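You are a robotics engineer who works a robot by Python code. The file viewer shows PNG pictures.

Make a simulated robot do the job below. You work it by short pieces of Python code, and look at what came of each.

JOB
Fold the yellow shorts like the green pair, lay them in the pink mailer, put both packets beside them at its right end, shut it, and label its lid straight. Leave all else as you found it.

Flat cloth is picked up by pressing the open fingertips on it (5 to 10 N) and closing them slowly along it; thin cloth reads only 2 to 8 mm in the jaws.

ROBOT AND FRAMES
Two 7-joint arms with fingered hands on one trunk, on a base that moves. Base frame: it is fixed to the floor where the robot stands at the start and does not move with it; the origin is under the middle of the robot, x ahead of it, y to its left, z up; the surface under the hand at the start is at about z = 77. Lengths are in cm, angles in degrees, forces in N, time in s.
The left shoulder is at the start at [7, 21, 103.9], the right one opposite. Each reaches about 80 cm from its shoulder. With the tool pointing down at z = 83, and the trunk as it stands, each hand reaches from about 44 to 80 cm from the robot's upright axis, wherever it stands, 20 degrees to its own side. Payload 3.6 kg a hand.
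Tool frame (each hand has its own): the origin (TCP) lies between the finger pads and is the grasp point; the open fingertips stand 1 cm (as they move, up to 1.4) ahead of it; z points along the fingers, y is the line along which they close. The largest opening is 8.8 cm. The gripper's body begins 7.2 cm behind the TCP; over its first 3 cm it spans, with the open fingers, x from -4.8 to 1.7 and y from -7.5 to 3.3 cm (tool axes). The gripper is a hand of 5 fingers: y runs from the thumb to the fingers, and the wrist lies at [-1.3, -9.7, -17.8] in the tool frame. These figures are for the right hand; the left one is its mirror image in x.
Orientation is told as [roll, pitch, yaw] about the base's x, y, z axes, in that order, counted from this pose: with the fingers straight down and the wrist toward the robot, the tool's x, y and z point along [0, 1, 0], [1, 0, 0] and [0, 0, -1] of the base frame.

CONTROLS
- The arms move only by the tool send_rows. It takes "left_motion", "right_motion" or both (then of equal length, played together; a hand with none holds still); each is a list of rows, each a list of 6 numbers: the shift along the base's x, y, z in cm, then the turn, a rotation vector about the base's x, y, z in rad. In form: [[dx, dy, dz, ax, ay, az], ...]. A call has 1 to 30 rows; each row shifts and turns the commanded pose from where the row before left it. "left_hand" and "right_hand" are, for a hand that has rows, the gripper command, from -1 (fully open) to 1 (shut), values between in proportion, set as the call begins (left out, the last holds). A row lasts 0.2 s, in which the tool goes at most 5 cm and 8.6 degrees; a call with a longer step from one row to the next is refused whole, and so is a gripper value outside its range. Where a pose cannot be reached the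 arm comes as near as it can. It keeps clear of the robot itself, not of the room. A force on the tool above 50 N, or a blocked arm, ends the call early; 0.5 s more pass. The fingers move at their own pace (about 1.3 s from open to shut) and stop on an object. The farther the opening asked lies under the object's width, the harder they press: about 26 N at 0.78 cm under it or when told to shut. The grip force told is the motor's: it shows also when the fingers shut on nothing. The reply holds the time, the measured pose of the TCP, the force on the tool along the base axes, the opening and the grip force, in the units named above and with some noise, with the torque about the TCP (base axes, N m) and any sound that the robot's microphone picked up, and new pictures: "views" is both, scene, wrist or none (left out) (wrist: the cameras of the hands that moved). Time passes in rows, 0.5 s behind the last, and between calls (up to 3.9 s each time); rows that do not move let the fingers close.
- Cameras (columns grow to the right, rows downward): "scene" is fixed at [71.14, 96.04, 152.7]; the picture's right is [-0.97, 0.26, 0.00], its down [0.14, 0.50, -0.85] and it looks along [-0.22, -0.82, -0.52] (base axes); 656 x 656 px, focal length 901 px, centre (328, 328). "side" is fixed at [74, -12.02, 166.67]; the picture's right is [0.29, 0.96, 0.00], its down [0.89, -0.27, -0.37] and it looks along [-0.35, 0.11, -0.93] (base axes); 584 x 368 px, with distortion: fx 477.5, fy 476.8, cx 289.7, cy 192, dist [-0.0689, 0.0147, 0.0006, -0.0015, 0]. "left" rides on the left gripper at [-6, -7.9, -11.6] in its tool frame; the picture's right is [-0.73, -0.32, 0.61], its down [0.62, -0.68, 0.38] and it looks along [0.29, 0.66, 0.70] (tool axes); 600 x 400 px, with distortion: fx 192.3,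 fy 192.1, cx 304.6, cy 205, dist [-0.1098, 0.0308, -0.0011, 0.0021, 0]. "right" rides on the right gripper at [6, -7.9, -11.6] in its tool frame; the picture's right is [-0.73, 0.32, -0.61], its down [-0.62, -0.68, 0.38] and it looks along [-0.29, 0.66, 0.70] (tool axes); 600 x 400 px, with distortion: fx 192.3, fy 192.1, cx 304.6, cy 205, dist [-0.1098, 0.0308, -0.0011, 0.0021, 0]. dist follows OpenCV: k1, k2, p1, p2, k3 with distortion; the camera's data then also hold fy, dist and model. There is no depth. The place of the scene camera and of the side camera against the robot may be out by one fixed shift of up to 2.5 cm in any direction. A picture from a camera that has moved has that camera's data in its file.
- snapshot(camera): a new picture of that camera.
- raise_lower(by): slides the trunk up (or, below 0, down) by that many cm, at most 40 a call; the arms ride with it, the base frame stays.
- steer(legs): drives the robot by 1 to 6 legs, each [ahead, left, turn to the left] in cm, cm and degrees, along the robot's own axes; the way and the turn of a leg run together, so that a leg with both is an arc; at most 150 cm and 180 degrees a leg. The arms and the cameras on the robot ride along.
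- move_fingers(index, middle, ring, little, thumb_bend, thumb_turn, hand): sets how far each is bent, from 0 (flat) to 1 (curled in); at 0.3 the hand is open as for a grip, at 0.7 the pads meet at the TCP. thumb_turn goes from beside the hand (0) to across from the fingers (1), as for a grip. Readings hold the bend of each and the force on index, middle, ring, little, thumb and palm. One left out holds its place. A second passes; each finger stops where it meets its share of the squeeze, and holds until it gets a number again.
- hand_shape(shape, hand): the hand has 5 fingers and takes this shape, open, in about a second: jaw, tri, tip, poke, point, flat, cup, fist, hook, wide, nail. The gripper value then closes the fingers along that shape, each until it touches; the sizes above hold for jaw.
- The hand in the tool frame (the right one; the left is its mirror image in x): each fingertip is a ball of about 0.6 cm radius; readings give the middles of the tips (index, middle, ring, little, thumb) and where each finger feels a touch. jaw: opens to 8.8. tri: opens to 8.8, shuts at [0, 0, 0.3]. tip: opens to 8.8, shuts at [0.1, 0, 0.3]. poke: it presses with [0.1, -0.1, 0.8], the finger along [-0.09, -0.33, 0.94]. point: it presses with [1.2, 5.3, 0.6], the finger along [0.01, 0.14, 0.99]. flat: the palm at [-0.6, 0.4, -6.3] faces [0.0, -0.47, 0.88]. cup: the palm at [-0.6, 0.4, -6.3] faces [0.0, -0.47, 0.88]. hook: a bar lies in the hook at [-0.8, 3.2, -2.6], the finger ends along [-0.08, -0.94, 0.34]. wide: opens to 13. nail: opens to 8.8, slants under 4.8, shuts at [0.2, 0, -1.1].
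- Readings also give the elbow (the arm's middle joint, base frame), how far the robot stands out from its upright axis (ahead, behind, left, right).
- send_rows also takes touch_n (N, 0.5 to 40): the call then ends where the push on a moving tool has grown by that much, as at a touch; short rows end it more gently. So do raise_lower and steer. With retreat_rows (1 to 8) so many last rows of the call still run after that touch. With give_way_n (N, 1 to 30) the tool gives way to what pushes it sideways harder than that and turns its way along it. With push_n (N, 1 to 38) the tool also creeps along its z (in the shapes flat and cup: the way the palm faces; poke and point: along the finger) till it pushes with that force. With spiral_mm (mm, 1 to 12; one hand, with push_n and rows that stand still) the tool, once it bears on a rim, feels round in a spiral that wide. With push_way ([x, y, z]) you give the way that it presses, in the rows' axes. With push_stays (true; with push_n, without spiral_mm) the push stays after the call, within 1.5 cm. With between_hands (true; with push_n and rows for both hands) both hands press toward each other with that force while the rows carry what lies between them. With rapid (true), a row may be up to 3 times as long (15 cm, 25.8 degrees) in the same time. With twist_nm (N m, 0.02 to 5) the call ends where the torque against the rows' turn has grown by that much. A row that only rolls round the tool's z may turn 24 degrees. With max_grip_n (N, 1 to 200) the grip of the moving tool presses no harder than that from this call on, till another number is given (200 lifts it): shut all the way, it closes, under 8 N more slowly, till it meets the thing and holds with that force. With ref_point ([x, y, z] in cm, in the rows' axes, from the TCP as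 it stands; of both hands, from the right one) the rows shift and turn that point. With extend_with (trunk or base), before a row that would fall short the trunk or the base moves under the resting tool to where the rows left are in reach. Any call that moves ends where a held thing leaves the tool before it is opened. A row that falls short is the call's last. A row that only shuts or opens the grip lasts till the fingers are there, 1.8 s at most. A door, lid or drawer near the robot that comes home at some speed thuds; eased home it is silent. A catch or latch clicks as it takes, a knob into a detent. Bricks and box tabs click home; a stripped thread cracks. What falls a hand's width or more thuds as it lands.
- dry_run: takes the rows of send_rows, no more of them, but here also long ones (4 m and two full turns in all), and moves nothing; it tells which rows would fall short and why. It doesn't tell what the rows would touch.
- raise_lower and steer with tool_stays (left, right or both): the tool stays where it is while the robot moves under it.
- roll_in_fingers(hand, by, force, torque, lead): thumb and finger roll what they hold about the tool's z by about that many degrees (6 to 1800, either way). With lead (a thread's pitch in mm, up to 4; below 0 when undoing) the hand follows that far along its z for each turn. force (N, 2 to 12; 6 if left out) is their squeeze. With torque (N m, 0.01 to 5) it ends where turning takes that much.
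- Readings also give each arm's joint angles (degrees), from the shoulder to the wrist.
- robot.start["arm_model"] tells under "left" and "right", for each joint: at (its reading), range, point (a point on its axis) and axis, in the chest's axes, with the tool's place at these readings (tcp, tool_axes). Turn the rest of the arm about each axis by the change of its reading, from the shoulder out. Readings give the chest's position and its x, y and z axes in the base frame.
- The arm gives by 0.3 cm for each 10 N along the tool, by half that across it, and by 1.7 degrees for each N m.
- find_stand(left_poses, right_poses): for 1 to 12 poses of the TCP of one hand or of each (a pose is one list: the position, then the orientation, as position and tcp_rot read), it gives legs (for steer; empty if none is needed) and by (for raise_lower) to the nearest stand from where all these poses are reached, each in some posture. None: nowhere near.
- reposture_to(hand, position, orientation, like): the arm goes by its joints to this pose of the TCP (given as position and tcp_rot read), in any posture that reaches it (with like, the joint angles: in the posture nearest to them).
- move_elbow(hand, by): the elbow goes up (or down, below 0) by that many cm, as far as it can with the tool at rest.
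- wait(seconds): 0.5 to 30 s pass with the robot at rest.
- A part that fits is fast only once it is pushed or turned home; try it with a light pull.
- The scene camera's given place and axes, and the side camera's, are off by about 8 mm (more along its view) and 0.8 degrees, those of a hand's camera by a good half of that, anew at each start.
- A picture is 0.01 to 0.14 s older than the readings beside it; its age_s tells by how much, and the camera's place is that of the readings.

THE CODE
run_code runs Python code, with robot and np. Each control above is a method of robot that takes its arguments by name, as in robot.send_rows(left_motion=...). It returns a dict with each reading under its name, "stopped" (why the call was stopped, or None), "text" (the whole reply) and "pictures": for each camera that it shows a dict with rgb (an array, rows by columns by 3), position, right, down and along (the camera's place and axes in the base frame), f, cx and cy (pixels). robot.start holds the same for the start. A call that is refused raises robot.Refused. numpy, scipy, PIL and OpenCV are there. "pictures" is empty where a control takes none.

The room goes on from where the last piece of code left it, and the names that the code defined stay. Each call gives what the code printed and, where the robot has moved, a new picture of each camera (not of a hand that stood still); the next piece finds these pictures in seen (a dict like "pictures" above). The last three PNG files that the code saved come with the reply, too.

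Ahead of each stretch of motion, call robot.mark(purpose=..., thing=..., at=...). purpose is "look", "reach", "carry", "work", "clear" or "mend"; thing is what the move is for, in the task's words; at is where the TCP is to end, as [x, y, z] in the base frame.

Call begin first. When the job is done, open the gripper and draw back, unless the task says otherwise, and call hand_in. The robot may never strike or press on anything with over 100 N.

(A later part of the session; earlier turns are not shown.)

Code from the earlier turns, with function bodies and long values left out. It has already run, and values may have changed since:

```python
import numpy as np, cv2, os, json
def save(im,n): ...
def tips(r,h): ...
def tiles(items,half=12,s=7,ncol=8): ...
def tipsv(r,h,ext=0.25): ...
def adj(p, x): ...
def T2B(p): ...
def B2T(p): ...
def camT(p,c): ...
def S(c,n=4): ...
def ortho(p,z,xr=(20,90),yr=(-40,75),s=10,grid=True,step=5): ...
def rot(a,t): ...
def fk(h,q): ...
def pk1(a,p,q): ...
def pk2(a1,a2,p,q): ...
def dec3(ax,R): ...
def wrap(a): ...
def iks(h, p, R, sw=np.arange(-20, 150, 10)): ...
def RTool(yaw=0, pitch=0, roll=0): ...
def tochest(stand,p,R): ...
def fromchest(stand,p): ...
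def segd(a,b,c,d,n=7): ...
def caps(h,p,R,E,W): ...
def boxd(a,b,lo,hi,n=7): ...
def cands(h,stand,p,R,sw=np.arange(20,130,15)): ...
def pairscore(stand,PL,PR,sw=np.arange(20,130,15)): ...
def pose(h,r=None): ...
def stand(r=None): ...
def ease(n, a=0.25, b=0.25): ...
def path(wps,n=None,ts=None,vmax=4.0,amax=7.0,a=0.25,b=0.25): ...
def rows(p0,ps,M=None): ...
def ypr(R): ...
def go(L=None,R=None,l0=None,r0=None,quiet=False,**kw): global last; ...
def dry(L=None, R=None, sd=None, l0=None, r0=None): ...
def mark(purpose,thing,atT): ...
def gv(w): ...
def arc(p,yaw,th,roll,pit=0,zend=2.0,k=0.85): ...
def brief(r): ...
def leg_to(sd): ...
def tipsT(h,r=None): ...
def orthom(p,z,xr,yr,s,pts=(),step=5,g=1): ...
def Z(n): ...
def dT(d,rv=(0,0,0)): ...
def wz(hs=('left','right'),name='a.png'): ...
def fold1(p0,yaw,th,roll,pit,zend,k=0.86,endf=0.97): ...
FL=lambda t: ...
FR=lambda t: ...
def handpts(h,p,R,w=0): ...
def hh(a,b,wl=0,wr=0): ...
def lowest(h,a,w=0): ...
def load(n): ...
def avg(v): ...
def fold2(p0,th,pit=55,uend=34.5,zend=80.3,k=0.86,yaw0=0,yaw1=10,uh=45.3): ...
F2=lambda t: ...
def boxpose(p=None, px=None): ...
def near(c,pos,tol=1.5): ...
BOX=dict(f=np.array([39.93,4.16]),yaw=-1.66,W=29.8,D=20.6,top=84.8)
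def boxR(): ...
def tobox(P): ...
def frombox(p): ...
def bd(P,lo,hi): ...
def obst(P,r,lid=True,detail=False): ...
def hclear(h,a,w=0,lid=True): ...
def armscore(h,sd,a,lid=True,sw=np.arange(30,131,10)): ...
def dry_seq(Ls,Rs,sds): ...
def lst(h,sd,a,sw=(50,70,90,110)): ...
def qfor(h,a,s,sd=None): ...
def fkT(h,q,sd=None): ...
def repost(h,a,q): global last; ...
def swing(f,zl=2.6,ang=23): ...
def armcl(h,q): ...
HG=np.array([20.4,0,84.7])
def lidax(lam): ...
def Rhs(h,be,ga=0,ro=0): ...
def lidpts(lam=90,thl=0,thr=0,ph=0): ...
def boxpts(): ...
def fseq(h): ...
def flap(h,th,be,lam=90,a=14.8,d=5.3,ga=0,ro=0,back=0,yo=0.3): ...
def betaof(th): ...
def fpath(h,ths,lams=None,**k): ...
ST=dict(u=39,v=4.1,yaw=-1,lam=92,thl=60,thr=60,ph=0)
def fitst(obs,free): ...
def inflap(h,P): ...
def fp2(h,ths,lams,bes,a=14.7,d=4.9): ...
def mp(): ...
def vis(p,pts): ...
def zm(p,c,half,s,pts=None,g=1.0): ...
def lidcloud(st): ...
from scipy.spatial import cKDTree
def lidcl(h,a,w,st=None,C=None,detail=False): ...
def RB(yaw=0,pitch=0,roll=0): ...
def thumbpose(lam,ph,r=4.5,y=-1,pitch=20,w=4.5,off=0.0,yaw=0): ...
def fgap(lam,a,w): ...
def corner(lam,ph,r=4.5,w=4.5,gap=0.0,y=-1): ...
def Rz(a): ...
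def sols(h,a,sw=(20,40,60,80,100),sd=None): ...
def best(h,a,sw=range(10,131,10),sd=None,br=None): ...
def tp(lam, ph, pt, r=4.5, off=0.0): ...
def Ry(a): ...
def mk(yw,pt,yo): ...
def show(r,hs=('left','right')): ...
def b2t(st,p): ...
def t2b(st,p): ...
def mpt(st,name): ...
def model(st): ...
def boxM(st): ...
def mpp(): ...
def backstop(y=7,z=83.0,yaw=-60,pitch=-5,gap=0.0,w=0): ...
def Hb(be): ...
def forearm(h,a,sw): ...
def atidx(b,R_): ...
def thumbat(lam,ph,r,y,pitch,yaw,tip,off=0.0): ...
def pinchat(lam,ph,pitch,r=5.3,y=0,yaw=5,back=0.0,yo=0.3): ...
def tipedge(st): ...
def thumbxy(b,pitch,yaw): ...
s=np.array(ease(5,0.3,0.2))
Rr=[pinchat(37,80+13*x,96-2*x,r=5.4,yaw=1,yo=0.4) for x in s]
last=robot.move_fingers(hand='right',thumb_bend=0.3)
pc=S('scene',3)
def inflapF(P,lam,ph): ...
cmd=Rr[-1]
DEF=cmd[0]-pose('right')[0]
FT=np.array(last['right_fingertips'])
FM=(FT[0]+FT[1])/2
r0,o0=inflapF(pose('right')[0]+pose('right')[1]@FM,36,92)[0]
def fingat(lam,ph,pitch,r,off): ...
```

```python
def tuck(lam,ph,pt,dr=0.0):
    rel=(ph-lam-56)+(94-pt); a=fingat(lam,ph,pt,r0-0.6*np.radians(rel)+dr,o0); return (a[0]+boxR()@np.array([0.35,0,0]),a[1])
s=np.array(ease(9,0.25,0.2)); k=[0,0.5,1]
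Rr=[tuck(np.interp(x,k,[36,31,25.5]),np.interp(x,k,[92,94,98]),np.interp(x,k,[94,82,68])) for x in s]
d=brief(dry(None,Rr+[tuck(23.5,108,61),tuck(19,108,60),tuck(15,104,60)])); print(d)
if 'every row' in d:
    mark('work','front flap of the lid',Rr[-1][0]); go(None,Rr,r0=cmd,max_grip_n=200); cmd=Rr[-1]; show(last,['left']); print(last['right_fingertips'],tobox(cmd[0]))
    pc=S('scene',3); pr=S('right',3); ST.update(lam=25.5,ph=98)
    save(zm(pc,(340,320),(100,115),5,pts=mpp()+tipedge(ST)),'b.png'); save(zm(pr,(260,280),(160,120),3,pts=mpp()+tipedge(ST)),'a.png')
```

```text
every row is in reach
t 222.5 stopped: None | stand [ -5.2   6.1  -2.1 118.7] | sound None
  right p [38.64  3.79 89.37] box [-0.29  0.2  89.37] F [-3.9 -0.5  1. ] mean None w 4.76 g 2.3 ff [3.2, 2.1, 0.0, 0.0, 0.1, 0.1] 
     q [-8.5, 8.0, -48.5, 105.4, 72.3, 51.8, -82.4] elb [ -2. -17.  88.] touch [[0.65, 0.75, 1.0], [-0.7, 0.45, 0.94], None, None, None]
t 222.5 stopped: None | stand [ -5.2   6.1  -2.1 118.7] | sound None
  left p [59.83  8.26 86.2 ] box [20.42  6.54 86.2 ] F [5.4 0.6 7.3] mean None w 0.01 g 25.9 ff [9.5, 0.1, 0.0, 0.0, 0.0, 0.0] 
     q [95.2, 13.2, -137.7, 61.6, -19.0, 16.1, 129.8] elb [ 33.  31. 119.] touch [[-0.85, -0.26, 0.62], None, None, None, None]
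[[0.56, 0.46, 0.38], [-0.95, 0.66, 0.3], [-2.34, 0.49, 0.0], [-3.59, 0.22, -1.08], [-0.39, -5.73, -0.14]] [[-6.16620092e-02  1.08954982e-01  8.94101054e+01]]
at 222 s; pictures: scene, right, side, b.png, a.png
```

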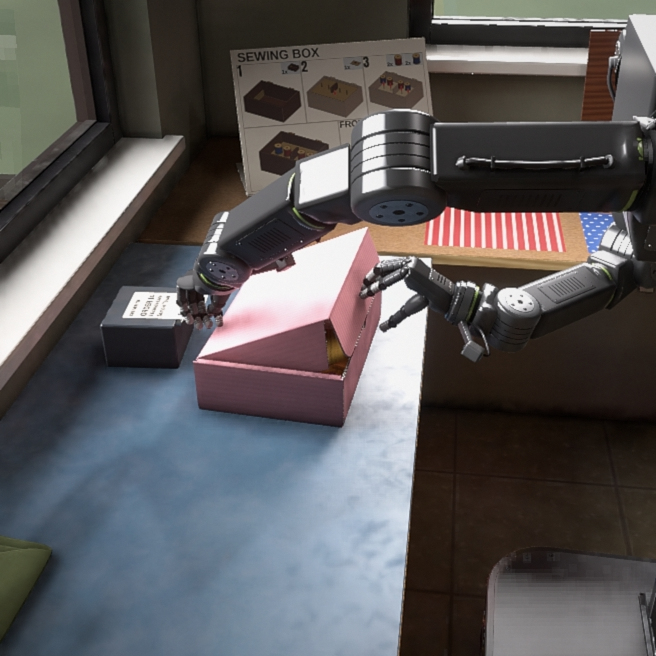

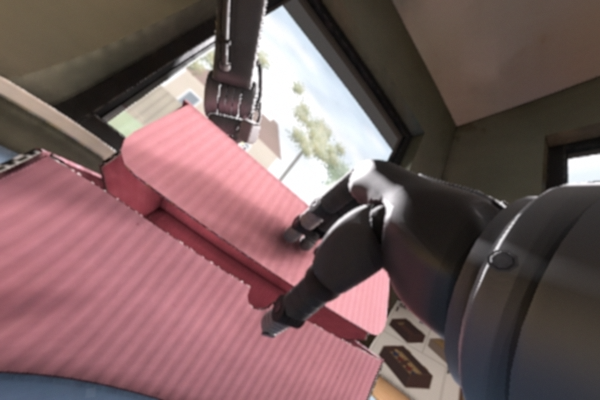

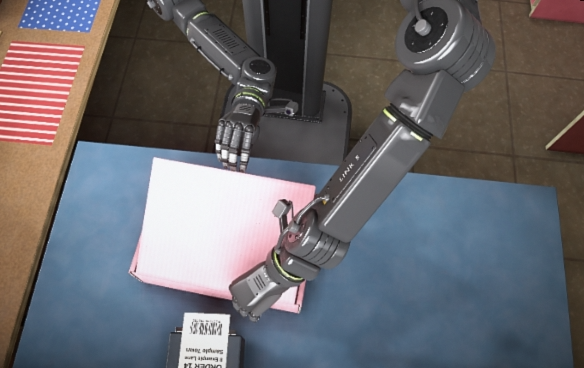

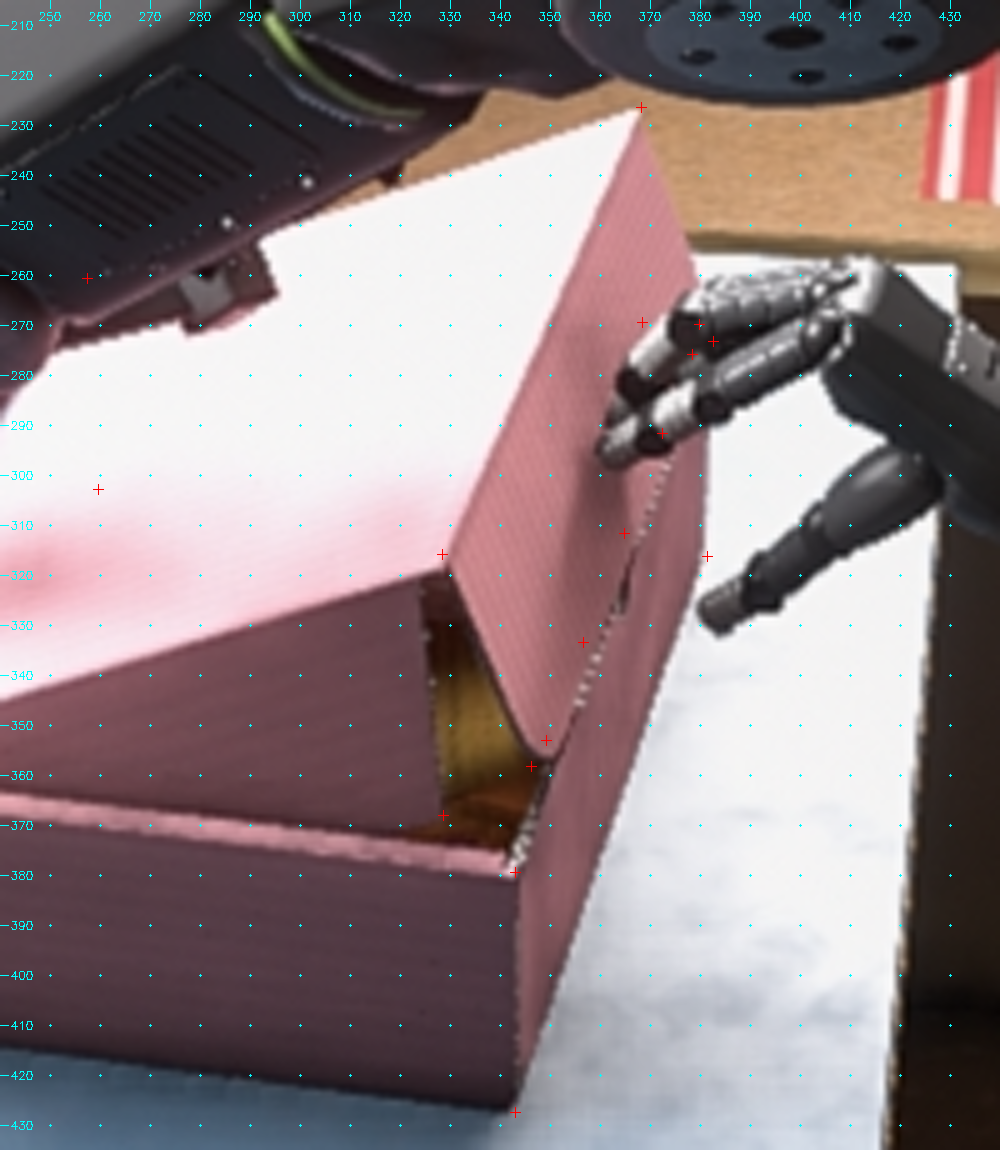

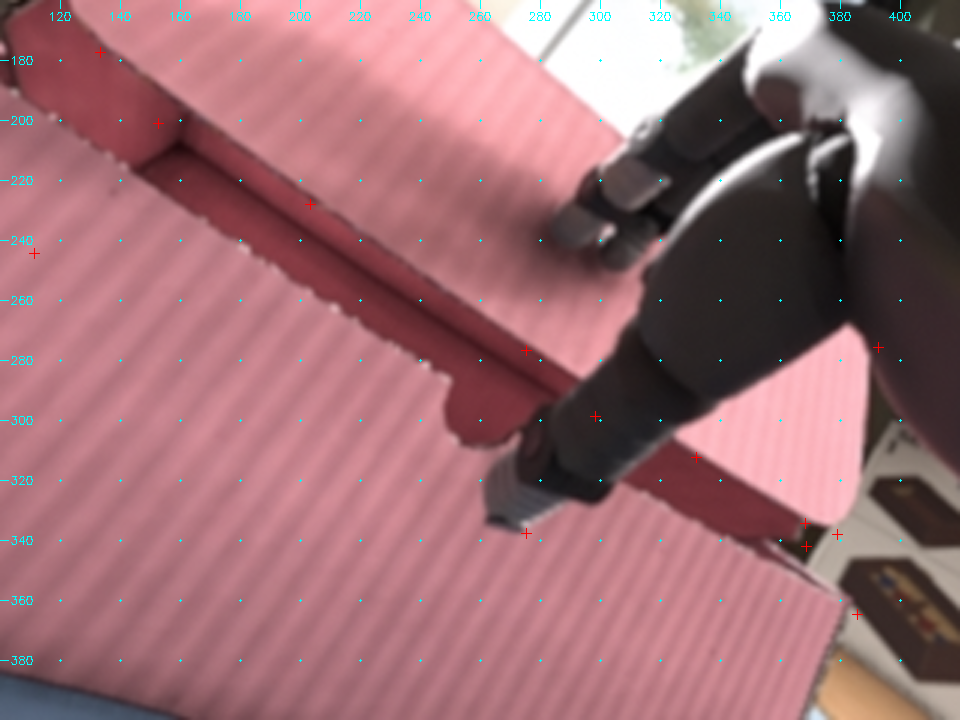

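```python
s=np.array(ease(7,0.25,0.25)); k=[0,0.35,0.6,1]
Rr=[tuck(np.interp(x,k,[25.5,24.8,23.3,19.3]),np.interp(x,k,[98,107,111,110]),np.interp(x,k,[68,66,65,65])) for x in s]
mark('work','front flap of the lid',Rr[-1][0]); go(None,Rr,r0=cmd); cmd=Rr[-1]; show(last,['left']); print(last['right_fingertips'],tobox(cmd[0]))
pc=S('scene',3); pr=S('right',3); ST.update(lam=19.3,ph=110)
save(zm(pc,(340,320),(100,115),5,pts=mpp()+tipedge(ST)),'b.png'); save(zm(pr,(260,260),(180,130),3,pts=mpp()+tipedge(ST)),'a.png')
```

```text
t 224.4 stopped: None | stand [ -5.3   6.1  -2.1 118.7] | sound None
  right p [38.76  3.82 87.26] box [-0.17  0.24 87.26] F [-4.5 -0.6  2.5] mean None w 4.69 g 2.6 ff [3.7, 1.1, 0.1, 0.0, 0.0, 0.2] 
     q [-8.7, 7.2, -47.6, 102.7, 73.9, 51.1, -81.9] elb [ -2. -17.  88.] touch [[0.16, 0.58, 1.01], [-0.86, 0.88, 0.93], None, None, None]
t 224.4 stopped: None | stand [ -5.3   6.1  -2.1 118.7] | sound None
  left p [59.73  8.11 86.16] box [20.33  6.39 86.16] F [ 2.8 -0.7  8.8] mean None w 0.01 g 25.1 ff [9.2, 0.0, 0.1, 0.0, 0.0, 0.0] 
     q [95.0, 13.2, -137.6, 61.4, -19.0, 16.2, 129.7] elb [ 33.  31. 119.] touch [[-0.79, -0.46, 0.55], None, None, None, None]
[[0.51, 0.28, 0.36], [-1.05, 0.6, 0.39], [-2.34, 0.49, 0.0], [-3.59, 0.22, -1.08], [-0.39, -5.73, -0.14]] [[ 0.29296861  0.10859214 87.2068856 ]]
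at 224 s; pictures: scene, right, side, b.png, a.png
```

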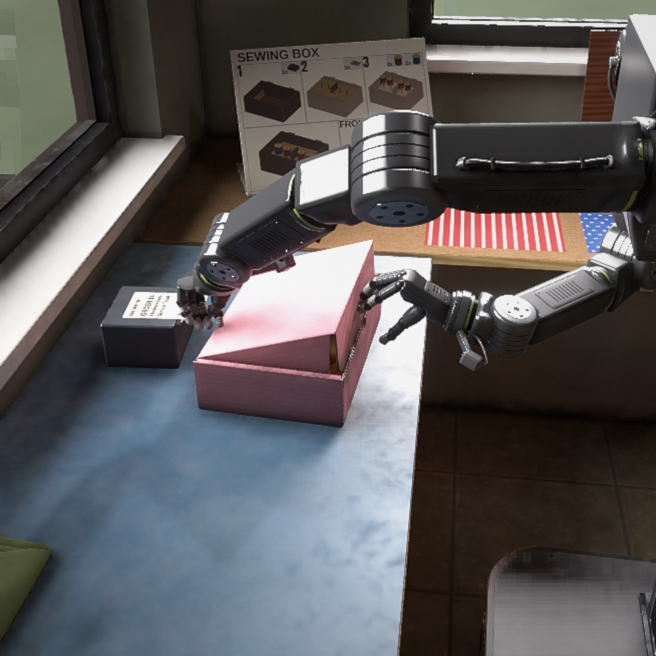

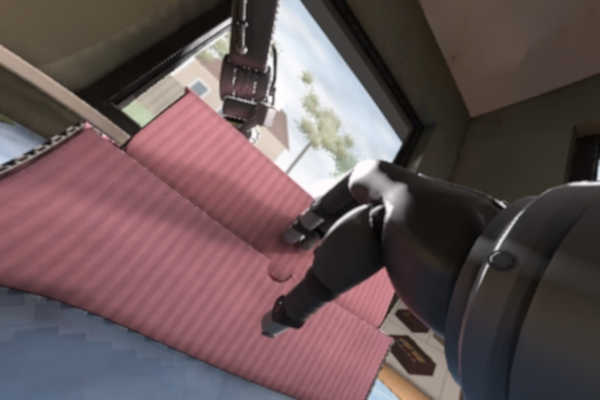

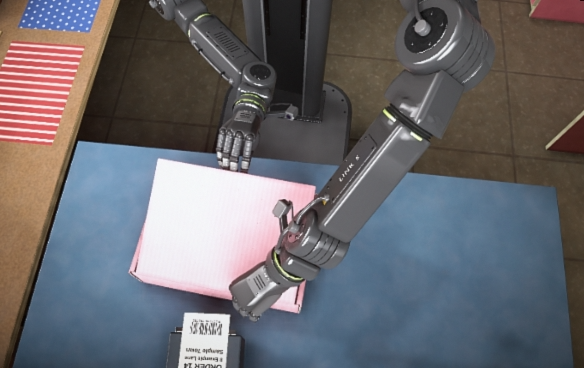

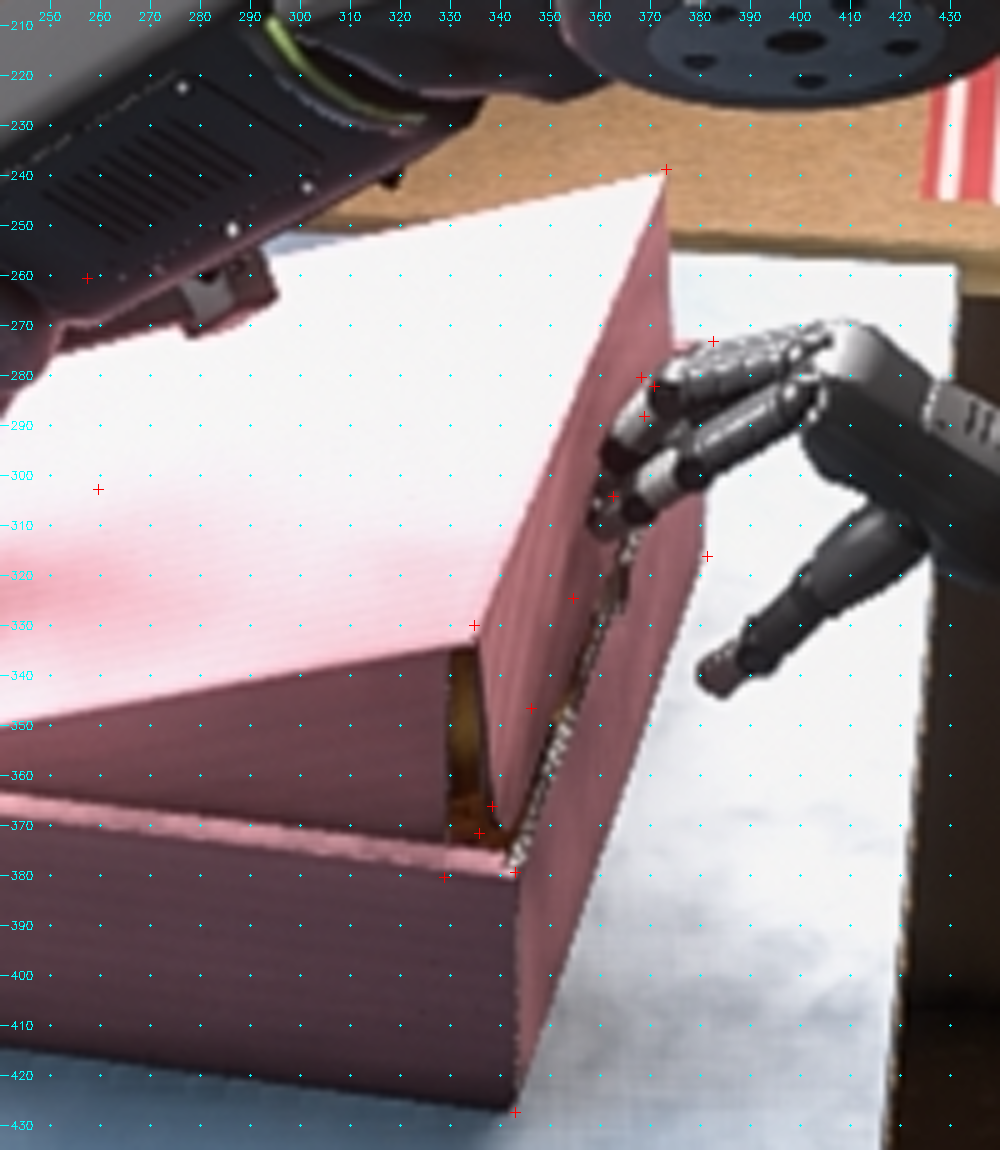

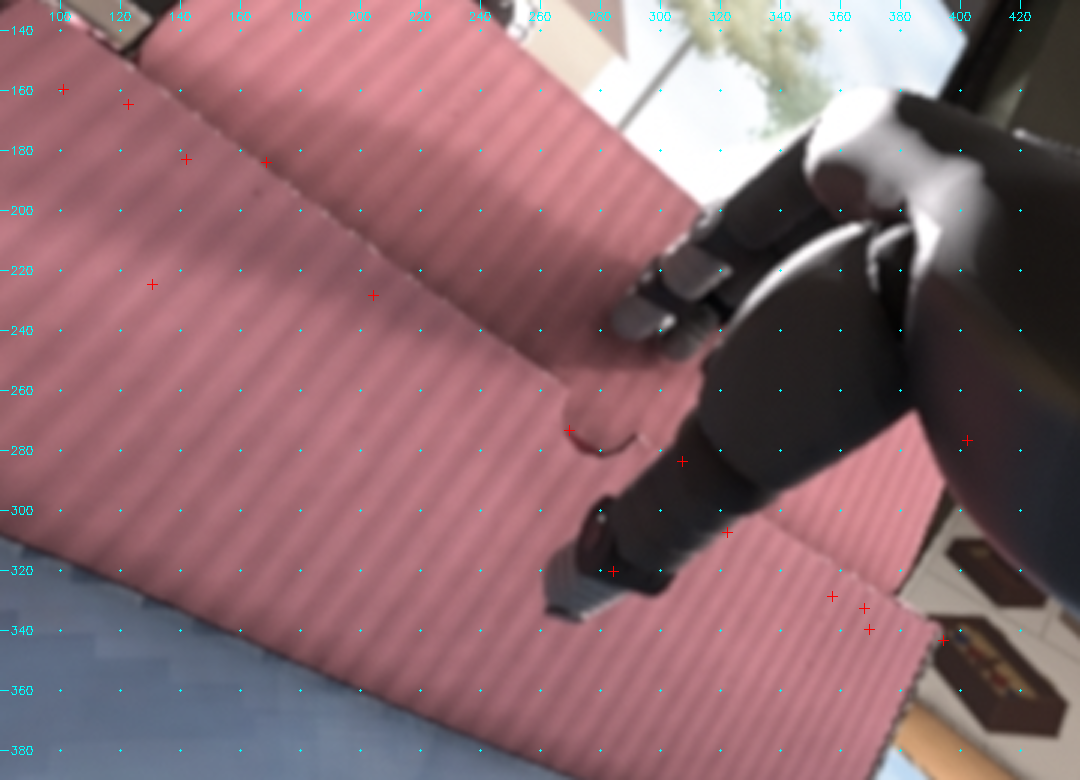

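```python
FT=np.array(last['right_fingertips']); FM=(FT[0]+FT[1])/2
def fxy(x,z,pitch,y=-0.1): R_=RB(1,pitch); return frombox([x,y,z])-R_@FM,R_
A=[tuck(18,108.5,65),tuck(16.3,106,65),tuck(15.3,104.5,64)]
w=[A[-1],fxy(-1.3,87.3,61),fxy(-1.0,91.0,54),fxy(1.6,92.0,49),fxy(2.6,90.6,48)]
Rr=A+path(w,n=8)
st=dict(ST,lam=15,ph=103); C=lidcloud(st); Tt=cKDTree(np.concatenate(list(C.values())))
print([np.round(Tt.query(a[0]+FT@a[1].T)[0],1).tolist() for a in Rr[3:]]); print([np.round(tobox(a[0]+a[1]@FT[4])[0],1).tolist() for a in Rr[3:]])
D_=[fxy(20.4-18.3*np.cos(np.radians(l))+0.75*np.sin(np.radians(l)),84.7+18.3*np.sin(np.radians(l))+0.8,48) for l in (14,11.5,9,6.5,4.5,2.8,1.5,0.5)]
print(np.round(tobox(D_[-1][0]+D_[-1][1]@FT[4]),1),hh(pose('left'),D_[0],0,2))
d=brief(dry(None,Rr+D_)); print(d)
if 'every row' in d:
    mark('work','lid of the mailer',D_[-1][0]); go(None,Rr,r0=cmd); cmd=Rr[-1]; show(last,['left'])
```

```text
[[1.2, 1.0, 1.3, 2.4, 4.4], [2.2, 2.0, 2.4, 3.5, 5.4], [2.3, 2.0, 2.4, 3.5, 5.6], [2.2, 2.0, 2.4, 3.5, 5.8], [2.1, 2.1, 2.4, 3.4, 5.4], [2.0, 2.3, 2.4, 2.9, 3.9], [1.5, 1.8, 1.9, 2.2, 3.0], [1.0, 1.2, 1.3, 1.6, 2.7]]
[[-3.5, -0.3, 81.2], [-4.7, -0.3, 82.1], [-4.9, -0.3, 83.8], [-5.0, -0.3, 85.7], [-4.6, -0.3, 86.9], [-3.0, -0.3, 87.7], [-2.2, -0.3, 87.0], [-1.9, -0.3, 86.4]]
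[[-2.4 -0.3 81.4]] 8.3
every row is in reach
t 227.2 stopped: None | stand [ -5.    6.   -2.1 118.6] | sound None
  right p [40.79  3.81 90.6 ] box [ 1.85  0.41 90.6 ] F [-0.1 -0.   1.5] mean None w 4.05 g 0.4 ff [1.6, 0.0, 0.1, 0.1, 0.1, 0.0] 
     q [-2.0, 7.1, -48.7, 116.9, 113.4, 57.3, -117.7] elb [  2. -17.  88.] touch [[0.52, 0.05, 0.51], None, None, None, None]
t 227.2 stopped: None | stand [ -5.    6.   -2.1 118.6] | sound None
  left p [59.85  8.17 86.14] box [20.44  6.46 86.14] F [ 2.4 -1.   6.1] mean None w 0.01 g 26.1 ff [7.7, 0.1, 0.0, 0.0, 0.0, 0.0] 
     q [95.1, 13.2, -137.7, 61.6, -19.0, 16.0, 129.8] elb [ 33.  31. 119.] touch [[-0.78, -0.33, 0.63], None, None, None, None]
at 227 s; pictures: scene, right, side
```

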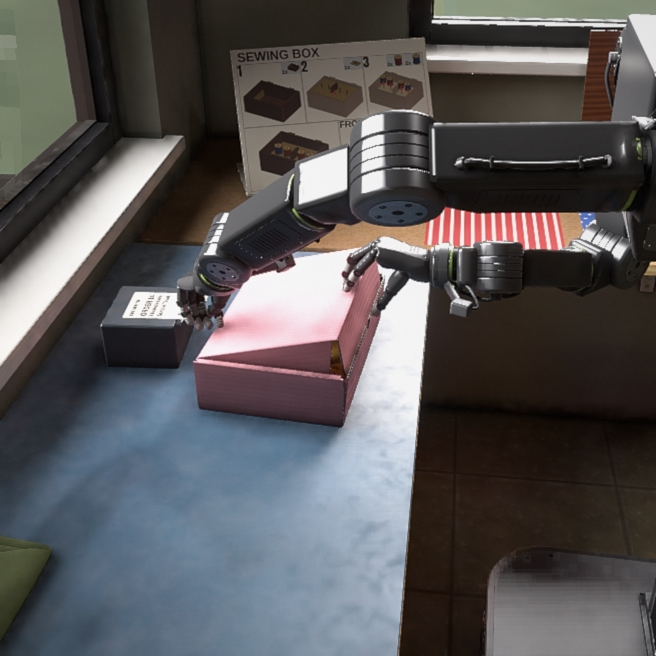

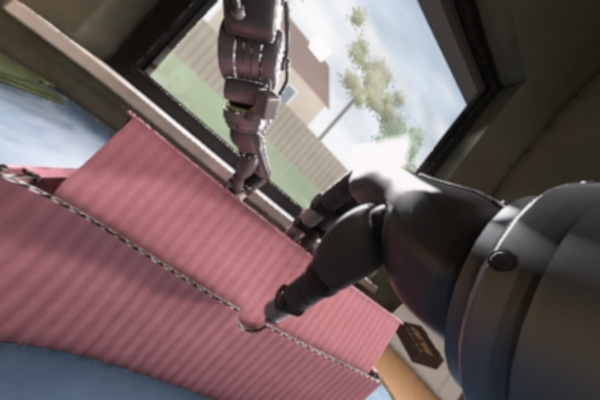

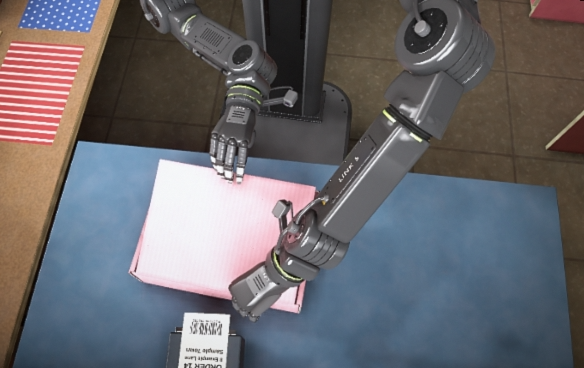

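```python
FT=np.array(last['right_fingertips']); print(FT.tolist(),np.round(tobox(tipsT('right')),2).tolist())
low=FT[np.argmin(tipsT('right')[:4,2])]
def fxy2(x,z,pitch=48,y=0.6): R_=RB(1,pitch); return frombox([x,y,z])-R_@low,R_
x0=tobox(pose('right')[0]+pose('right')[1]@low)[0]; print(x0)
a0=np.hypot(20.4-x0[0],x0[2]-0.7-84.7); 
D_=[fxy2(20.4-a0*np.cos(np.radians(l)),84.7+a0*np.sin(np.radians(l))+0.75,48,x0[1]) for l in (14,12,9.5,7,4.8,3,1.7,0.7,0,-0.4)]
mark('work','lid of the mailer',D_[-1][0]); go(None,D_,touch_n=13); show(last,['left']); print(np.round(tobox(tipsT('right')),2).tolist())
pc=S('scene',3); pr=S('right',3); ST.update(lam=0,ph=90)
save(zm(pc,(290,335),(110,100),5,pts=boxpts()),'b.png')
```

```text
[[0.51, 0.51, 0.38], [-0.98, 0.83, 0.39], [-2.34, 0.49, 0.0], [-3.59, 0.22, -1.08], [-0.39, -4.98, 0.15]] [[2.47, 0.93, 90.73], [2.71, -0.56, 90.96], [2.21, -1.93, 90.96], [1.24, -3.19, 91.48], [-1.36, -0.01, 86.79]]
[ 2.46889904  0.9280321  90.72641735]
t 230.5 stopped: None | stand [ -5.    6.   -2.1 118.6] | sound None
  right p [39.97  3.78 84.98] box [ 1.04  0.3  84.98] F [-0.4  0.9  2.3] mean None w 4.23 g 1.6 ff [2.3, 0.2, 0.1, 0.0, 0.0, 0.1] 
     q [-4.1, 8.9, -49.5, 108.4, 105.2, 54.5, -104.6] elb [  1. -18.  88.] touch [[0.58, 0.37, 0.82], None, None, None, None]
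t 230.5 stopped: None | stand [ -5.    6.   -2.1 118.6] | sound None
  left p [59.59  8.19 85.83] box [20.18  6.45 85.83] F [ 2.1 -1.4  8.3] mean None w 0.01 g 26.1 ff [7.9, 0.0, 0.0, 0.0, 0.0, 0.0] 
     q [94.6, 13.1, -137.6, 61.4, -19.0, 15.9, 129.5] elb [ 33.  31. 119.] touch [[-0.38, -0.42, 0.57], None, None, None, None]
[[1.94, 0.91, 85.12], [1.89, -0.67, 85.34], [1.39, -2.03, 85.34], [0.42, -3.29, 85.87], [-2.17, -0.12, 81.17]]
at 230 s; pictures: scene, right, side, b.png
```

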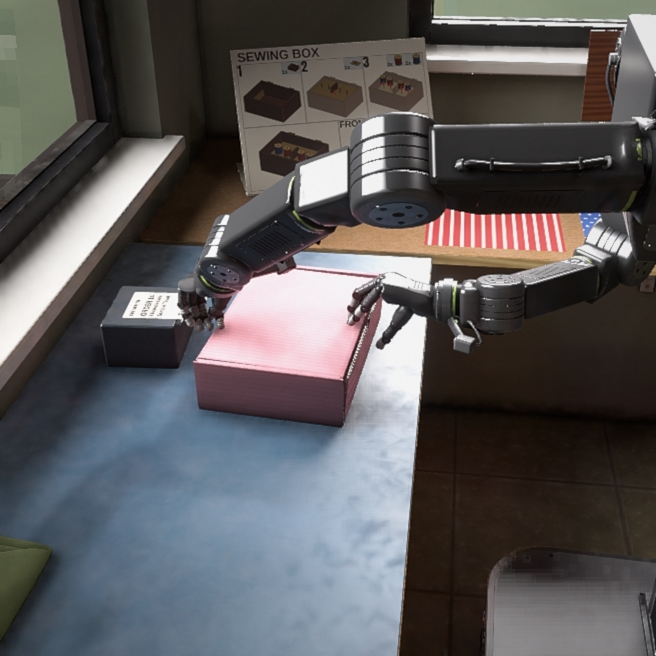

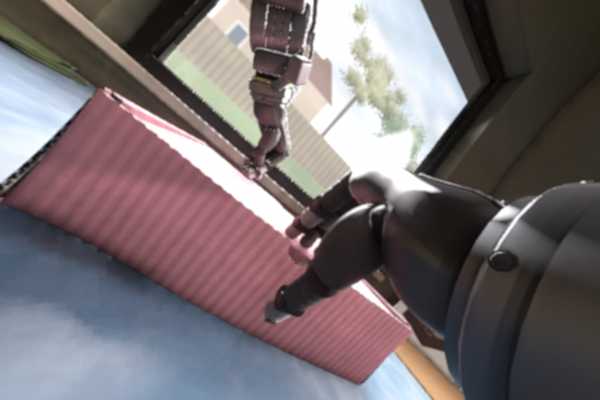

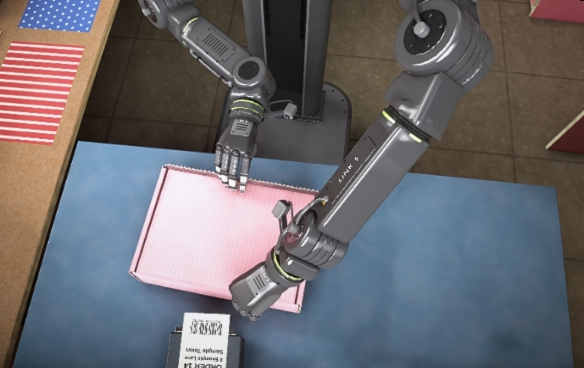

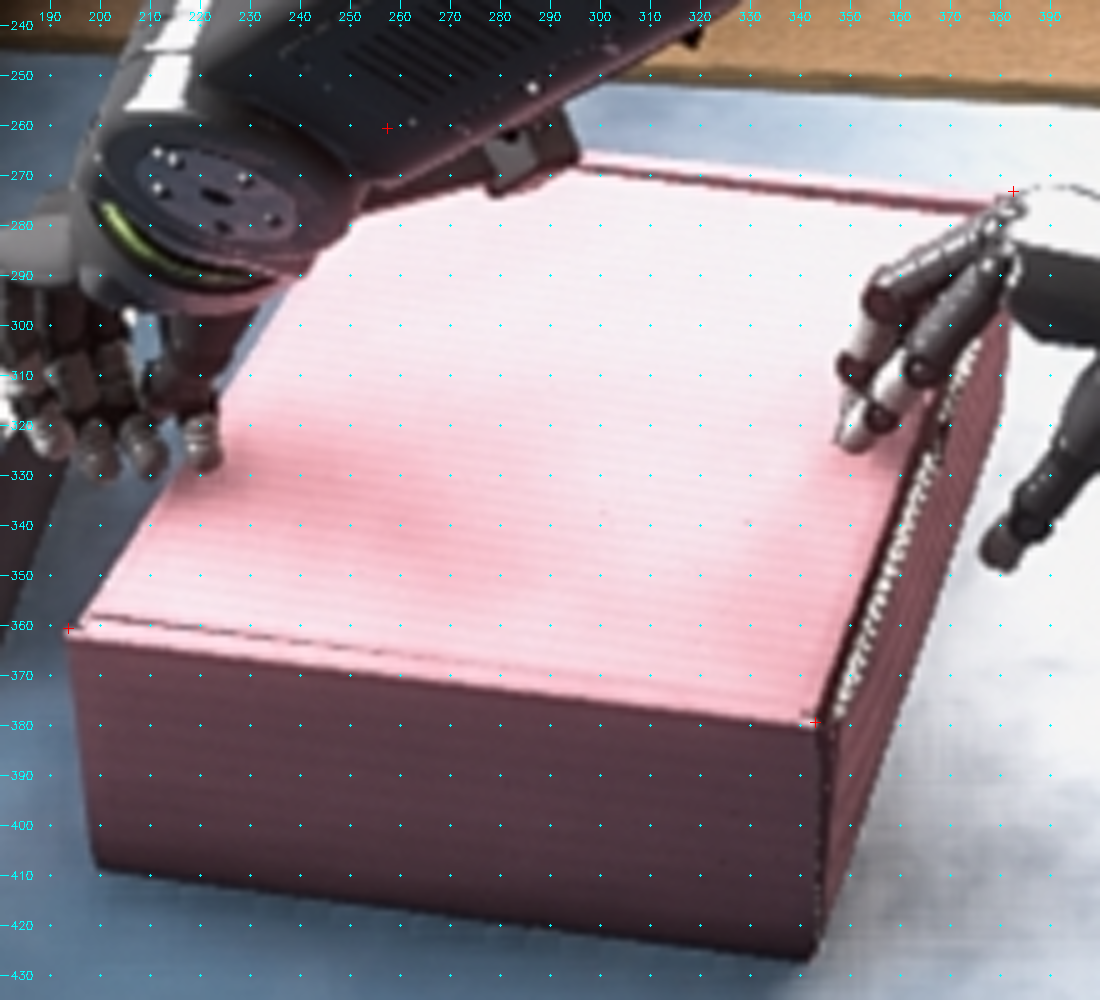

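```python
ps=S('side',6); pc=S('scene',6); pr=S('right',6)
save(zm(ps,(240,190),(95,45),6,pts=boxpts()),'a.png')
save(zm(pc,(355,370),(45,65),8,pts=boxpts()+[frombox([0,14.9,76.9])]),'b.png')
save(zm(pr,(210,220),(210,170),2.6,g=1.1),'c.png')
```

```text
at 230 s; pictures: a.png, b.png, c.png
```

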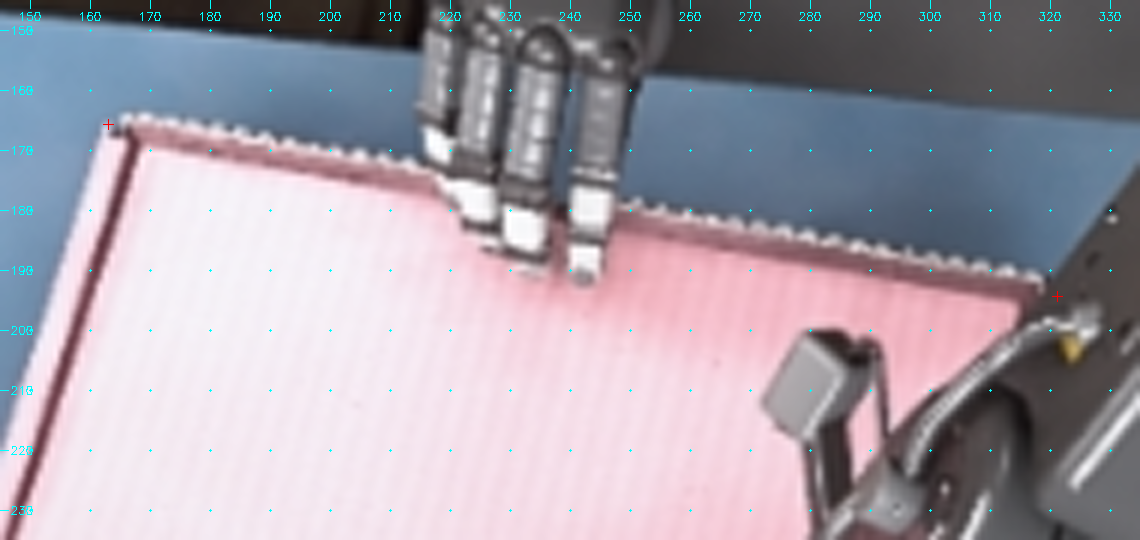

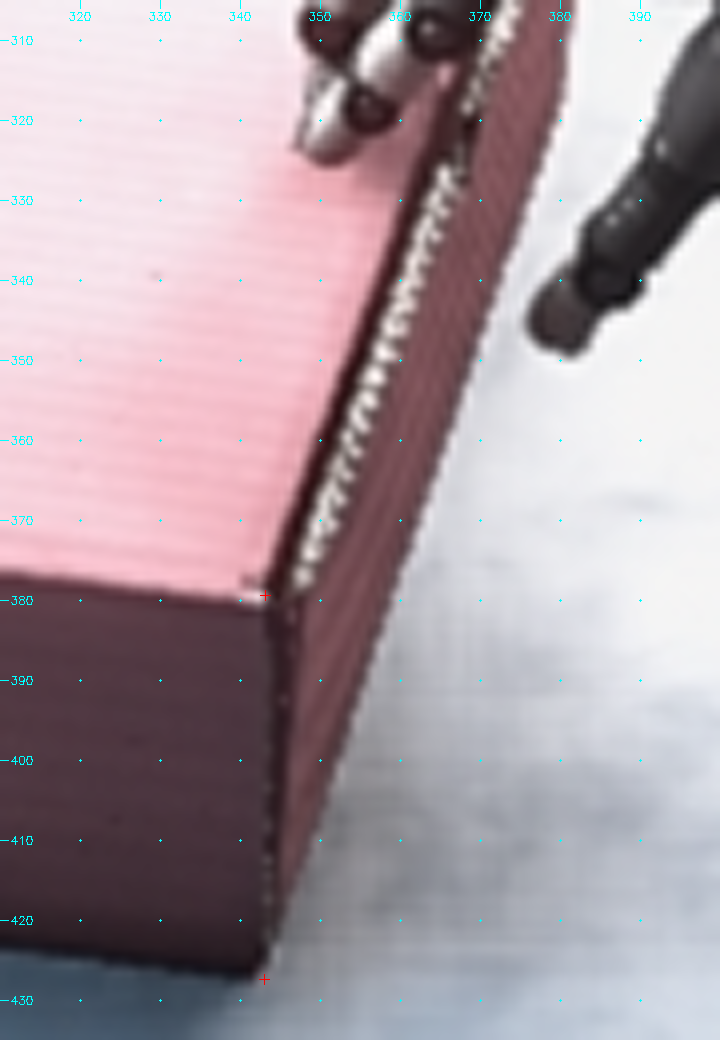

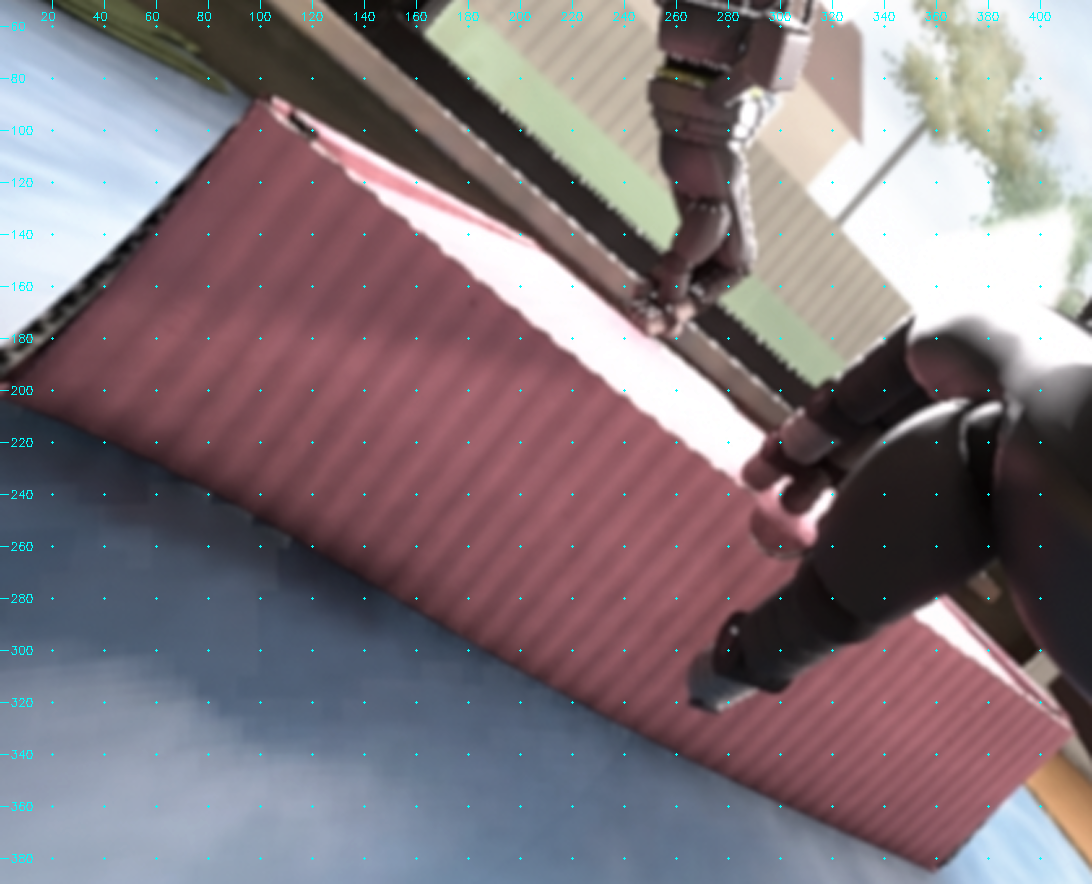

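```python
pL,RL=pose('left'); pR,RR=pose('right')
cL=tipsT('left')[0]; cR=tipsT('right')[0]; bL=tobox(cL)[0]; bR=tobox(cR)[0]
f0=BOX['f'].copy(); y0=BOX['yaw']; f1=np.array([33.4,3.9]); y1=0.3
def bp(b,x): return Rz(y0+(y1-y0)*x)@b+np.r_[f0+(f1-f0)*x,0]
s=np.array(ease(9,0.3,0.3)); s=np.r_[0,0,s]
L=[(pL+bp(bL,x)-cL,RL) for x in s]; Rr=[(pR+bp(bR,x)-cR,RR) for x in s]
print(L[-1][0],Rr[-1][0])
d=brief(dry(L,Rr)); print(d)
if 'every row' in d:
    mark('carry','mailer',Rr[-1][0]); go(L,Rr,push_n=7,push_way=[0,0,-1]); print(np.round(tipsT('right'),2).tolist(),np.round(tipsT('left')[0],2))
```

```text
[53.53469698 10.39517215 85.83      ] [34.38007013  4.2976533  84.98      ]
every row is in reach
t 233.1 stopped: None | stand [ -5.    6.   -2.1 118.6] | sound None
  left p [53.67 10.32 85.83] box [14.1   8.04 85.83] F [ 1.8 -2.   8.8] mean None w 0.01 g 26.2 ff [7.4, 0.0, 0.8, 0.0, 0.0, 0.1] 
     q [102.6, 19.5, -143.9, 83.5, -18.8, 3.0, 130.4] elb [ 32.  34. 123.] touch [[-0.36, -0.37, 0.65], None, [1.96, 0.17, 0.7], None, None]
  right p [34.7   4.16 84.76] box [-4.25  0.21 84.76] F [5.  0.4 6.4] mean None w 4.34 g 4.2 ff [4.3, 1.8, 1.8, 0.1, 0.1, 0.0] 
     q [-11.0, 11.2, -53.4, 113.5, 98.8, 57.0, -102.7] elb [ -3. -19.  88.] touch [[0.65, 0.54, 0.69], [-1.11, 0.88, 1.17], [-2.44, 0.3, 0.14], None, None]
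[[35.64, 4.67, 85.07], [35.42, 3.09, 85.21], [35.09, 1.76, 85.23], [33.79, 0.62, 85.64], [31.46, 3.99, 80.95]] [53.01 10.49 85.78]
at 233 s; pictures: scene, right, left, side
```

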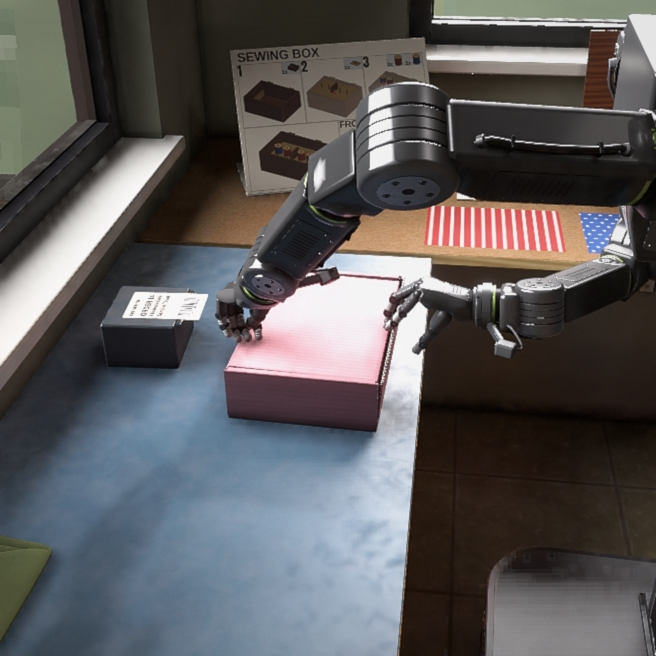

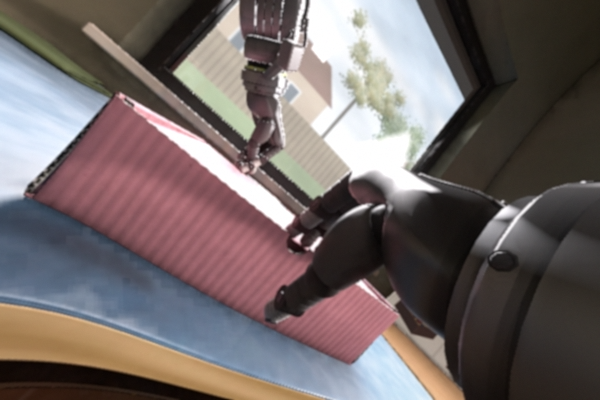

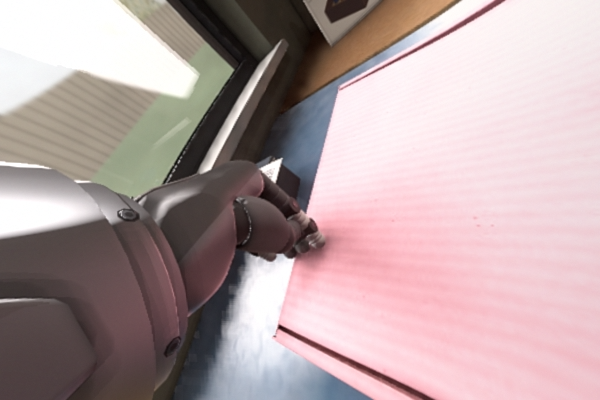

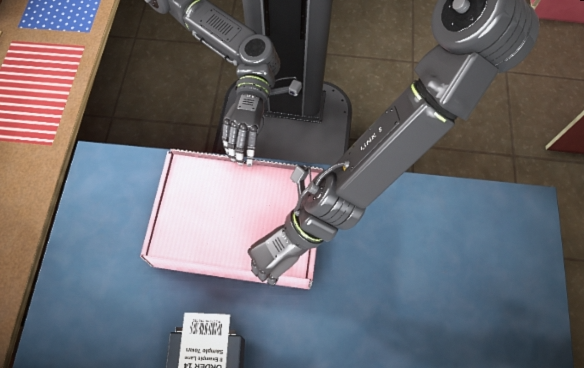

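```python
ps=S('side',6); pc=S('scene',6)
ST.update(u=34.4,v=3.9,yaw=-1); BOX['f']=np.array([34.4,3.9]); BOX['yaw']=-1
lab=[np.array(p+(83.85,)) for p in ((63.48,-2.67),(62.94,5.05),(75.39,-2.49),(74.71,5.44))]
save(zm(ps,(240,220),(110,80),5,pts=boxpts()),'a.png')
save(zm(pc,(315,350),(100,90),5,pts=boxpts()),'b.png')
save(np.hstack([zm(ps,(208,335),(45,33),7,pts=lab),zm(pc,(160,320),(60,33),7,pts=lab)]),'c.png')
```

```text
at 233 s; pictures: a.png, b.png, c.png
```

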